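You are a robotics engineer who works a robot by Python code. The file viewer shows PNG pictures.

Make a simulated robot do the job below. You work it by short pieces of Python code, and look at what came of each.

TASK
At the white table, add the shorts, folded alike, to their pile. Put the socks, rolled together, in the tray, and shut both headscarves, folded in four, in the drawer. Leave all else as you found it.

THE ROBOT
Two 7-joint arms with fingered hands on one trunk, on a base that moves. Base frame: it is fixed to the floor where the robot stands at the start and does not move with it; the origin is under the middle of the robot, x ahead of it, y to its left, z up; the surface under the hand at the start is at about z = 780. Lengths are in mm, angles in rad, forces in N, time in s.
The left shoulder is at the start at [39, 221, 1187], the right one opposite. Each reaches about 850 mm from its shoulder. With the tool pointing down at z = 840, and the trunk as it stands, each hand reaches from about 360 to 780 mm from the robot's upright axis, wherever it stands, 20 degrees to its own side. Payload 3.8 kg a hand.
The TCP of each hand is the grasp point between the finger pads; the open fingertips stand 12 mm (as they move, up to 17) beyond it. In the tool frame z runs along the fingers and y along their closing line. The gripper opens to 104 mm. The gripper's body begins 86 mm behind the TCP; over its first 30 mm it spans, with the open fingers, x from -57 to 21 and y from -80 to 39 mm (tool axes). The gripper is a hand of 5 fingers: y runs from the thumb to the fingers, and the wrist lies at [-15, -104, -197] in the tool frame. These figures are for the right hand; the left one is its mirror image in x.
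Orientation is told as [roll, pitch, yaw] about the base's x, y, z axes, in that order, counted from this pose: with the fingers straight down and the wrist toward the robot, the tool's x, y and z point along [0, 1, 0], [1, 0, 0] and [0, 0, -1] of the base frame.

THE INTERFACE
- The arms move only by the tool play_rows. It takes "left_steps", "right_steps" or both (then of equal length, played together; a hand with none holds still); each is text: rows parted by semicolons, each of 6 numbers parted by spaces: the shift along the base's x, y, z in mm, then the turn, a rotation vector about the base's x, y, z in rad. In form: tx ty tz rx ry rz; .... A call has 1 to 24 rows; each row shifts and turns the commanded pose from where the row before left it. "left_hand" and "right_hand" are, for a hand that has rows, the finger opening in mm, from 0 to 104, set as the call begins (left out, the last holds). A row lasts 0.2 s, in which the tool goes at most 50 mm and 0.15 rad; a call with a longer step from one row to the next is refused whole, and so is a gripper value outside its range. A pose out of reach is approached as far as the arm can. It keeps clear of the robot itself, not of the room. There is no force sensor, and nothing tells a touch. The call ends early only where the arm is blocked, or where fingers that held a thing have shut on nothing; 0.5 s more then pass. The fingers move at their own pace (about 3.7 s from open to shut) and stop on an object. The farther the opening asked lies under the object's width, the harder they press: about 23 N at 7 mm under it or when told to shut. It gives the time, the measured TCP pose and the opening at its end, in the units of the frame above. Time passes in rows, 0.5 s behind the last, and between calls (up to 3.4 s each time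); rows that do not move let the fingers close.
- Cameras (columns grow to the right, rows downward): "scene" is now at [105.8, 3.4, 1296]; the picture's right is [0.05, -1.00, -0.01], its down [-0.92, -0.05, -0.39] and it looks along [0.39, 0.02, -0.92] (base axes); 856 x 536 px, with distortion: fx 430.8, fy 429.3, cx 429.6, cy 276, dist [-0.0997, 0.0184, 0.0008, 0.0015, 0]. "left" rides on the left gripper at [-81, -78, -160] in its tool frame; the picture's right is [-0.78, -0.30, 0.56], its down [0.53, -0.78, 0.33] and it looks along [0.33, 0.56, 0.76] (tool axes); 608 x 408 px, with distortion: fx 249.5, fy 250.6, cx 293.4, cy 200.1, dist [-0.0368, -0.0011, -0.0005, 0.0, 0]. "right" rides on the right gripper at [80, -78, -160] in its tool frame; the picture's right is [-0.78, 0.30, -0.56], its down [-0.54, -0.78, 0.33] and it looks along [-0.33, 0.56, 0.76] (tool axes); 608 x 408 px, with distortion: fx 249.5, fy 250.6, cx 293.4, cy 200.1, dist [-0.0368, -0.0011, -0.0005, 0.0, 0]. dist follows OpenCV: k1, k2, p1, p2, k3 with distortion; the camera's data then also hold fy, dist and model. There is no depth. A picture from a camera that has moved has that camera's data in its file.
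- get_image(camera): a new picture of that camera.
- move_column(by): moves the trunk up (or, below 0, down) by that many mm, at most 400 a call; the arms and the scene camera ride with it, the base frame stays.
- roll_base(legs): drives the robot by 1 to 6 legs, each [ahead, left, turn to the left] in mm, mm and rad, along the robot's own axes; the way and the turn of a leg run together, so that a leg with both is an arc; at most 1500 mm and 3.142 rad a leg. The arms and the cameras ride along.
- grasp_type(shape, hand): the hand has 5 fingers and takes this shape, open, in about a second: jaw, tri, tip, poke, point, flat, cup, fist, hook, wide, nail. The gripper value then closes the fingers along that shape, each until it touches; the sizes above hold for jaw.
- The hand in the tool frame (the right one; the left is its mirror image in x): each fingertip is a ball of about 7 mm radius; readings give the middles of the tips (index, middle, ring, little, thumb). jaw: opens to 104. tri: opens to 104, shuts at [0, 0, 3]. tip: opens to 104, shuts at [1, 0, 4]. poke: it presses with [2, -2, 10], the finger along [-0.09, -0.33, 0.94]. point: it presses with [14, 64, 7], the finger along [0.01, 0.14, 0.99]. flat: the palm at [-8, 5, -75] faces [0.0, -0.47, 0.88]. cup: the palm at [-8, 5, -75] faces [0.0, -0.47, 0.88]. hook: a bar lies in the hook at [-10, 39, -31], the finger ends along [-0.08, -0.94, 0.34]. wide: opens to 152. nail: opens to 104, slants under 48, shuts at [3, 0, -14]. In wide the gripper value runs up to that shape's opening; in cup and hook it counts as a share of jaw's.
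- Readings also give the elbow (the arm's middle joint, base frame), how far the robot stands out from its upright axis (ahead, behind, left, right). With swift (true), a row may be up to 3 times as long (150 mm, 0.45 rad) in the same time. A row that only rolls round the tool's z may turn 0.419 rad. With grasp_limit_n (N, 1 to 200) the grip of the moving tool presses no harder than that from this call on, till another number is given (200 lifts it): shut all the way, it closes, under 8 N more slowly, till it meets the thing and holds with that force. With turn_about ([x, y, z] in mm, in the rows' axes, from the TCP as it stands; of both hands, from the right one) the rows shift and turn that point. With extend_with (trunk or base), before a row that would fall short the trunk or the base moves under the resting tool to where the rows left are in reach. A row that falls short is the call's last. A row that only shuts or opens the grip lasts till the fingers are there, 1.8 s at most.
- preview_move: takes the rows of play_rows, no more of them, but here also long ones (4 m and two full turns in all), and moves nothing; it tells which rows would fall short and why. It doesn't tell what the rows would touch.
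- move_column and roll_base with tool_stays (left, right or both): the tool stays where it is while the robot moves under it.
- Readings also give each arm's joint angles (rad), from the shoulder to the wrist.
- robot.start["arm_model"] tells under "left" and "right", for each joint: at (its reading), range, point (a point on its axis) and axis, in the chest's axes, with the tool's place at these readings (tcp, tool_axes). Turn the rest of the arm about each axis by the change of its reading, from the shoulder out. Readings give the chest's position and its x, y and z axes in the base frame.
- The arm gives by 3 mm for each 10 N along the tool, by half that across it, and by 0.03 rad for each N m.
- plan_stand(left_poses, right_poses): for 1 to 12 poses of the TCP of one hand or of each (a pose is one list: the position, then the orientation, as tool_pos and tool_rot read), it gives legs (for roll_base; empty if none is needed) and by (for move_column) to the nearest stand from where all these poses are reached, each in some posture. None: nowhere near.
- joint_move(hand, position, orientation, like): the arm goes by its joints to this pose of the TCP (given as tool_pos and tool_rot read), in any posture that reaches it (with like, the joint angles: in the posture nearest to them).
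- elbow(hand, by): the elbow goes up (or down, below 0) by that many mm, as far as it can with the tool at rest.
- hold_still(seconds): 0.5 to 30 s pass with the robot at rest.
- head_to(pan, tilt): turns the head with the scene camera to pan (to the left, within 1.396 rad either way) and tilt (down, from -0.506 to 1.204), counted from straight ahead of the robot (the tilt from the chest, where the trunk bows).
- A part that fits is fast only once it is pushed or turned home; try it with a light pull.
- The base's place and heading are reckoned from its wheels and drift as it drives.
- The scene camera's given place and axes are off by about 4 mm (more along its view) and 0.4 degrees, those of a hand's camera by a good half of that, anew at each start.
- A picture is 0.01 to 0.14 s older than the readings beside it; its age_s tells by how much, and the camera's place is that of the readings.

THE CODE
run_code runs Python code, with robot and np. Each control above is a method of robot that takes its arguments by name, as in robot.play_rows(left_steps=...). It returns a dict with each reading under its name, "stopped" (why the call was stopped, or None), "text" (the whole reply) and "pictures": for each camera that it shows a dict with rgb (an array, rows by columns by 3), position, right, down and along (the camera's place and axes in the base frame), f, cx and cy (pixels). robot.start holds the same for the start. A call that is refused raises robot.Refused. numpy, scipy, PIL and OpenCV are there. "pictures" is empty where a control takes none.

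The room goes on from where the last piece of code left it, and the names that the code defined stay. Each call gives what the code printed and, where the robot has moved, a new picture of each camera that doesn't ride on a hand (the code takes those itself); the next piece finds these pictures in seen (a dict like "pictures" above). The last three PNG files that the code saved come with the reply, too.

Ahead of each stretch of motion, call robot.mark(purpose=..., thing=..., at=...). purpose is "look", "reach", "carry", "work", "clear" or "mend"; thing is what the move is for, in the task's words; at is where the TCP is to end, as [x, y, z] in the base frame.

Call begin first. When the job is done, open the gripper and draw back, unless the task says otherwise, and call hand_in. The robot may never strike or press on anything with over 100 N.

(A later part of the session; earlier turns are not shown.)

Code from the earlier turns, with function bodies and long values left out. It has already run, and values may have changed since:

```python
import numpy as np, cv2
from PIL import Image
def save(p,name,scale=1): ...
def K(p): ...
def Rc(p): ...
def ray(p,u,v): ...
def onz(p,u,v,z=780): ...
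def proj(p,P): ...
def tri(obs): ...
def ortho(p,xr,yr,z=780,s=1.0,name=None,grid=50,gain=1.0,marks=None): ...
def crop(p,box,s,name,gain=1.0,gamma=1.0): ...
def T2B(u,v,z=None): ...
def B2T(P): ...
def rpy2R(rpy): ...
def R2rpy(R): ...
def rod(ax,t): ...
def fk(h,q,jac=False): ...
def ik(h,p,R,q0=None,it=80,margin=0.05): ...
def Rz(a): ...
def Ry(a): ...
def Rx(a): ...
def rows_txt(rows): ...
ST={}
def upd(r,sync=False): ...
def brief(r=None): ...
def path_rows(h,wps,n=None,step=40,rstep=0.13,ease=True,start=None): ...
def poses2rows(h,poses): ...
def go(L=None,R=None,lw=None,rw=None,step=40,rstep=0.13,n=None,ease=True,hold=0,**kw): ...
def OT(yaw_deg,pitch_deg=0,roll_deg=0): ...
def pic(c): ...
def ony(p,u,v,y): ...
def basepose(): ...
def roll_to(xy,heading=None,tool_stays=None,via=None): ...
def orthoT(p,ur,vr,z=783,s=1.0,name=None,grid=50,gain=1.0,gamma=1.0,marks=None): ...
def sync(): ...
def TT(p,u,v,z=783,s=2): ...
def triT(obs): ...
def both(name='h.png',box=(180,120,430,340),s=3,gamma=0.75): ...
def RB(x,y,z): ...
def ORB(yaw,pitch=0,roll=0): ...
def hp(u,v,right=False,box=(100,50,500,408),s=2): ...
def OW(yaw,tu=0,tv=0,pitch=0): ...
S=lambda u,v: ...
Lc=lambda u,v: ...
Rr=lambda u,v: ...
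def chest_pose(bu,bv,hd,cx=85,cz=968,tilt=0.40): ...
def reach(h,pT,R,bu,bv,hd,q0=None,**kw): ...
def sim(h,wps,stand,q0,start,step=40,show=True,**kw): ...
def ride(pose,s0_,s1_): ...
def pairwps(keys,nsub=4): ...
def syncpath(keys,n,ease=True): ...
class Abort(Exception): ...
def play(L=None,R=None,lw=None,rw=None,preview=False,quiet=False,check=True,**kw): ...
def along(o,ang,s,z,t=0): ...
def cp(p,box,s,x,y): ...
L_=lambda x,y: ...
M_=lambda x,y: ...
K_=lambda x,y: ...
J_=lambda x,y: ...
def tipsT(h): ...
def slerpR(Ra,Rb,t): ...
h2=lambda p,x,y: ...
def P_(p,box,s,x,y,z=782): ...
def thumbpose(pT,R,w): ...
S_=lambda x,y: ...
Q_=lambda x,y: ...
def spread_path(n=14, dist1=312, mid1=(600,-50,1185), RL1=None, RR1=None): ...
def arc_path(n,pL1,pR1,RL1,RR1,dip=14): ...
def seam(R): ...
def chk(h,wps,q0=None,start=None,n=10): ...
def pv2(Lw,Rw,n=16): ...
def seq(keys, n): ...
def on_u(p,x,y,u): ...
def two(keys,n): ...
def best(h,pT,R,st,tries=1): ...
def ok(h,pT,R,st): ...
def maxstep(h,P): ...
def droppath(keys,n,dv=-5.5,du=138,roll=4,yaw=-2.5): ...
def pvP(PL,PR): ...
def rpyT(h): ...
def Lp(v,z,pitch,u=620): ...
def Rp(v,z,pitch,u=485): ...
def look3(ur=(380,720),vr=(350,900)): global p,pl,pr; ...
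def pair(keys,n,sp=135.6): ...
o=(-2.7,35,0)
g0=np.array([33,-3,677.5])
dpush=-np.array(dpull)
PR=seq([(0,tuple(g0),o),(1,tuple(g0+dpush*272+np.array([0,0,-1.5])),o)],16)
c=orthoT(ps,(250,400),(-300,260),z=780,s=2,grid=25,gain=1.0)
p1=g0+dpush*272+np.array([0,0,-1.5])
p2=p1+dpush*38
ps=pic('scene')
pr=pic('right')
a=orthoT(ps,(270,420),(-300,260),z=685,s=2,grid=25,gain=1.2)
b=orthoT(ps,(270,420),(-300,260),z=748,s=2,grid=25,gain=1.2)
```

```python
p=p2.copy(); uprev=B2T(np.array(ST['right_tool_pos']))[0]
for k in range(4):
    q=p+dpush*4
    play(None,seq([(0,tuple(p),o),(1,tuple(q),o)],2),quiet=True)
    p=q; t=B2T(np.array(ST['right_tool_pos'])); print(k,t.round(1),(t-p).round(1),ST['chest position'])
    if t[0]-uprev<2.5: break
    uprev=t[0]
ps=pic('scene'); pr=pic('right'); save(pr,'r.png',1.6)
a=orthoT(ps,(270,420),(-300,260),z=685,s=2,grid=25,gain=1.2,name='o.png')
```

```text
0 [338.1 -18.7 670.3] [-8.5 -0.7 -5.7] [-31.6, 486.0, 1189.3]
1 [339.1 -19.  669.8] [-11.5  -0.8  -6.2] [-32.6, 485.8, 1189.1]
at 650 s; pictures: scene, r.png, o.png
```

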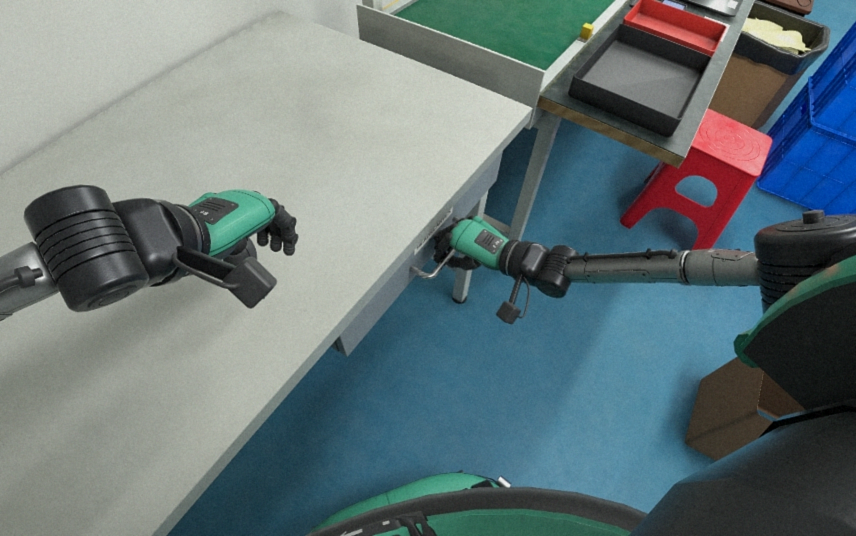

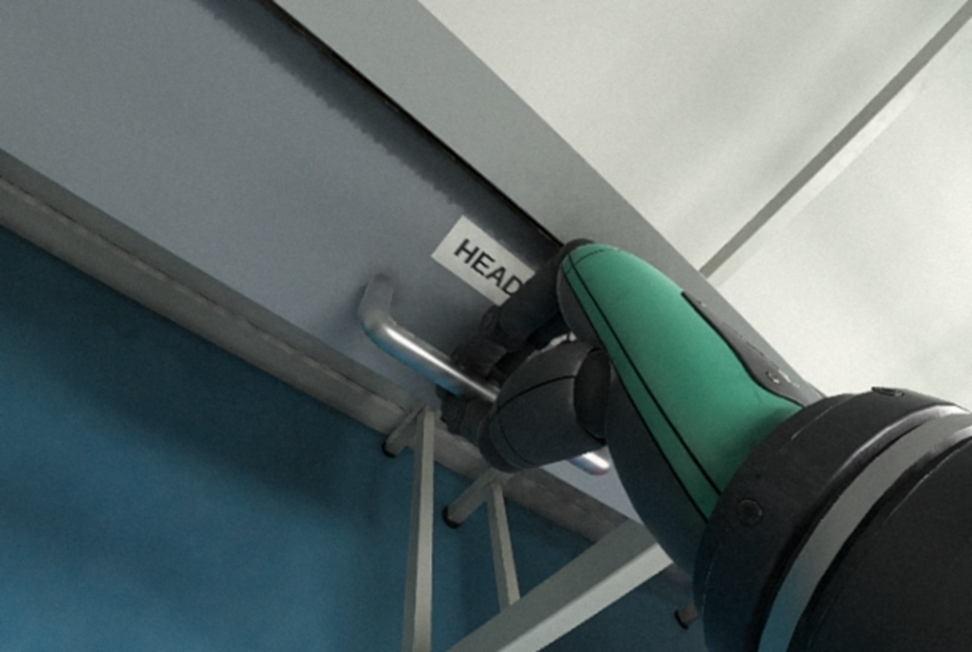

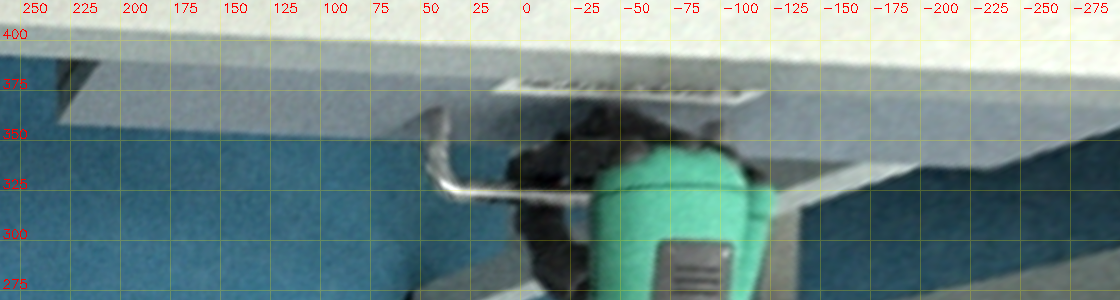

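```python
robot.mark(purpose='clear',thing='drawer',at=[float(x) for x in T2B(190,10,850)])
P1=seq([(0,tuple(p),o),(0.3,(338,-18.5,672.5),o),(1,(329,-18,677),o)],6)
play(None,P1,rw=32)
print(ST['right_gripper_width'])
if ST['right_gripper_width']>26:
    P2=seq([(0,(329,-18,677),o),(0.3,(303,-17,714),o),(1,(190,10,850),(-15,25,0))],11)
    print(maxstep('right',P2))
    play(None,P2)
ps=pic('scene'); pr=pic('right'); save(pr,'r.png',1.6)
a=orthoT(ps,(270,420),(-300,260),z=685,s=2,grid=25,gain=1.2,name='o.png')
crop(ps,(300,100,600,400),3,'s.png',1.2,0.85)
```

```text
left pos [361.3 329.  900.3] T [419.5 250.7 900.3] rot [0.0, -0.084, -1.11] w 41.6 err [-0.7  0.5  0.3] elbow [366.1, 770.1, 1100.9]
right pos [323.4  46.9 675. ] T [326.3 -18.3 675. ] rot [0.0, -0.611, 0.15] w 33.6 err [-2.6 -0.8 -2. ] elbow [-84.1, 26.0, 1026.0]
t 651.4 base [-31.2, 485.8, -0.477] chest [-31.3, 486.6, 1189.1] stopped None
33.6
(np.float64(26.9), np.float64(0.051))
left pos [361.6 329.3 900.1] T [419.8 250.9 900.1] rot [0.0, -0.084, -1.11] w 41.6 err [-0.4  0.8  0.1] elbow [366.1, 770.1, 1100.9]
right pos [184.   48.9 849.4] T [190.   11.4 849.4] rot [-0.002, -0.437, -0.063] w 32.9 err [-0.2  1.4 -0.6] elbow [-234.9, 14.1, 1208.0]
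t 654.1 base [-31.2, 485.9, -0.476] chest [-31.0, 486.9, 1189.1] stopped None
at 654 s; pictures: scene, r.png, o.png, s.png
```

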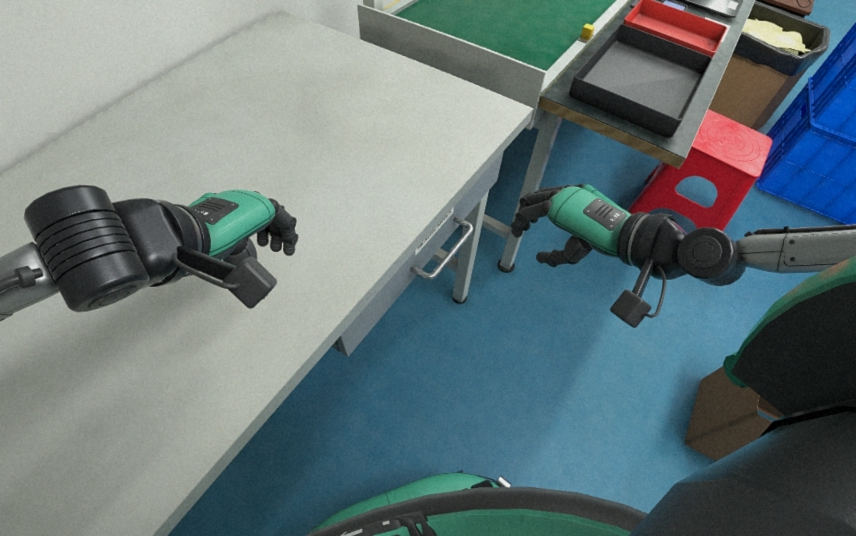

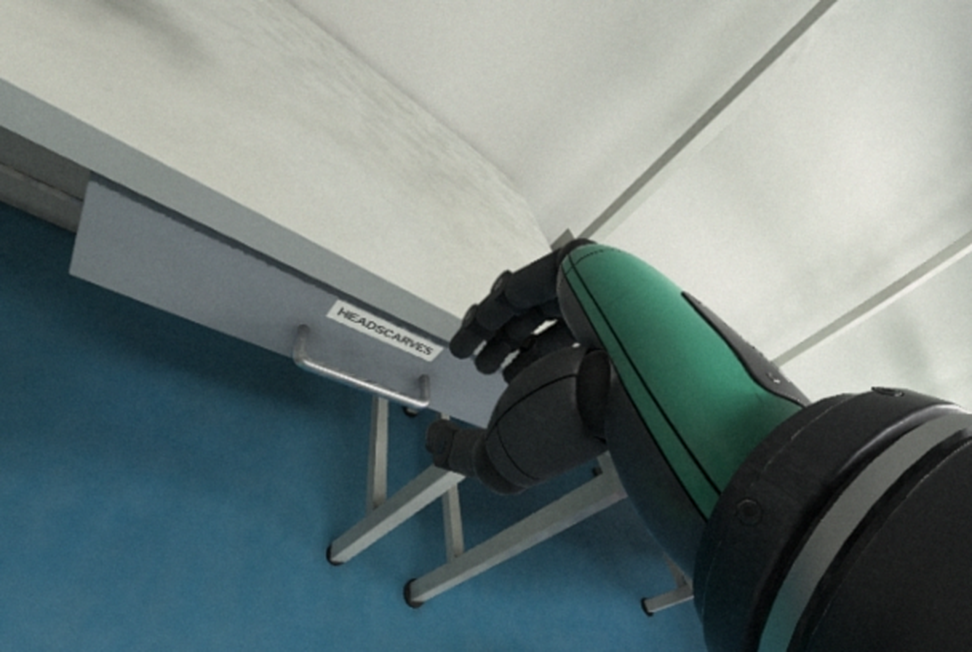

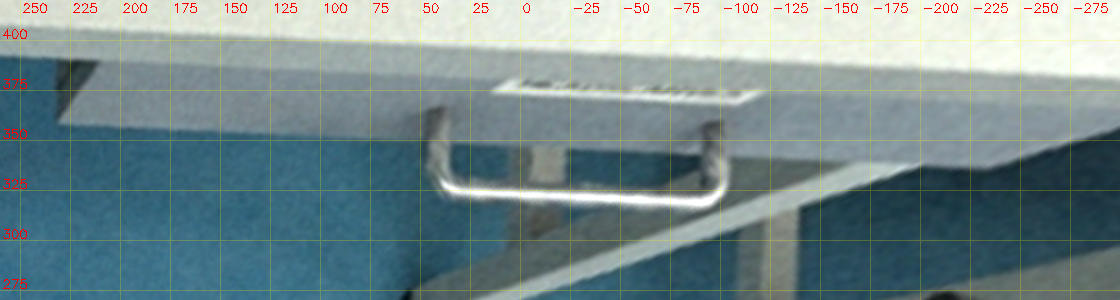

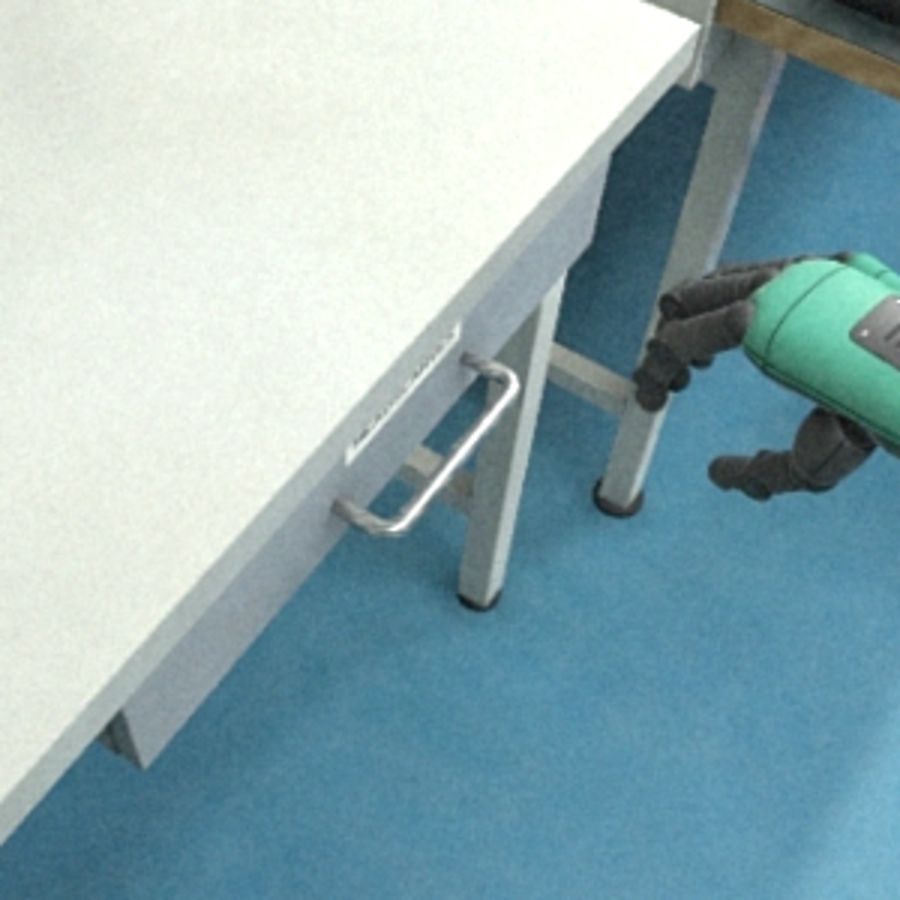

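```python
robot.mark(purpose='look',thing='pile of shorts and tray',at=[float(x) for x in ST['right_tool_pos']])
r=robot.head_to(pan=1.25,tilt=0.6); upd(r)
ps=pic('scene'); save(ps,'s.png',1.5)
a=orthoT(ps,(380,1130),(760,1250),z=800,s=1.4,grid=0,gain=1.3,gamma=0.7,name='o.png')
```

```text
at 656 s; pictures: scene, s.png, o.png
```

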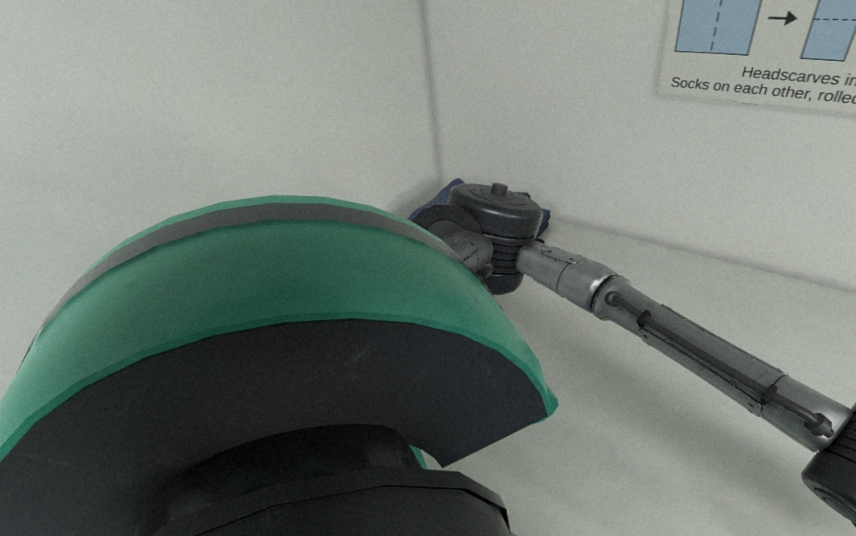

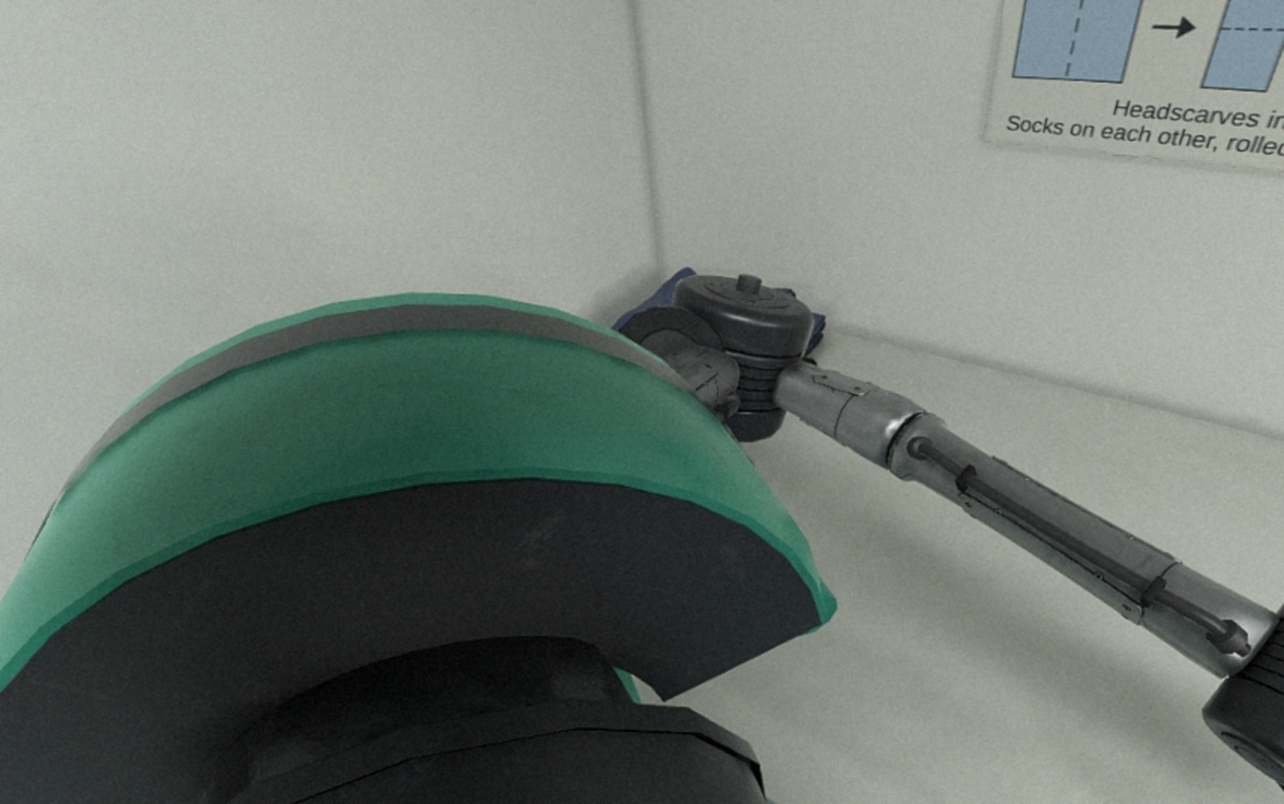

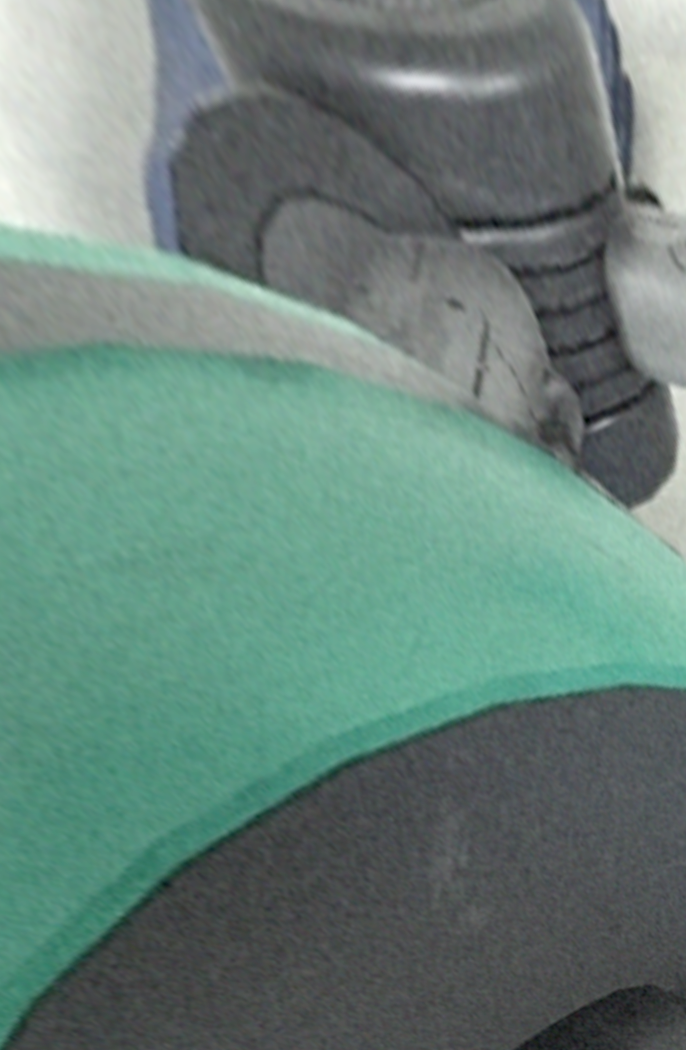

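Request:
hand_in()

```text
Handed in.
```

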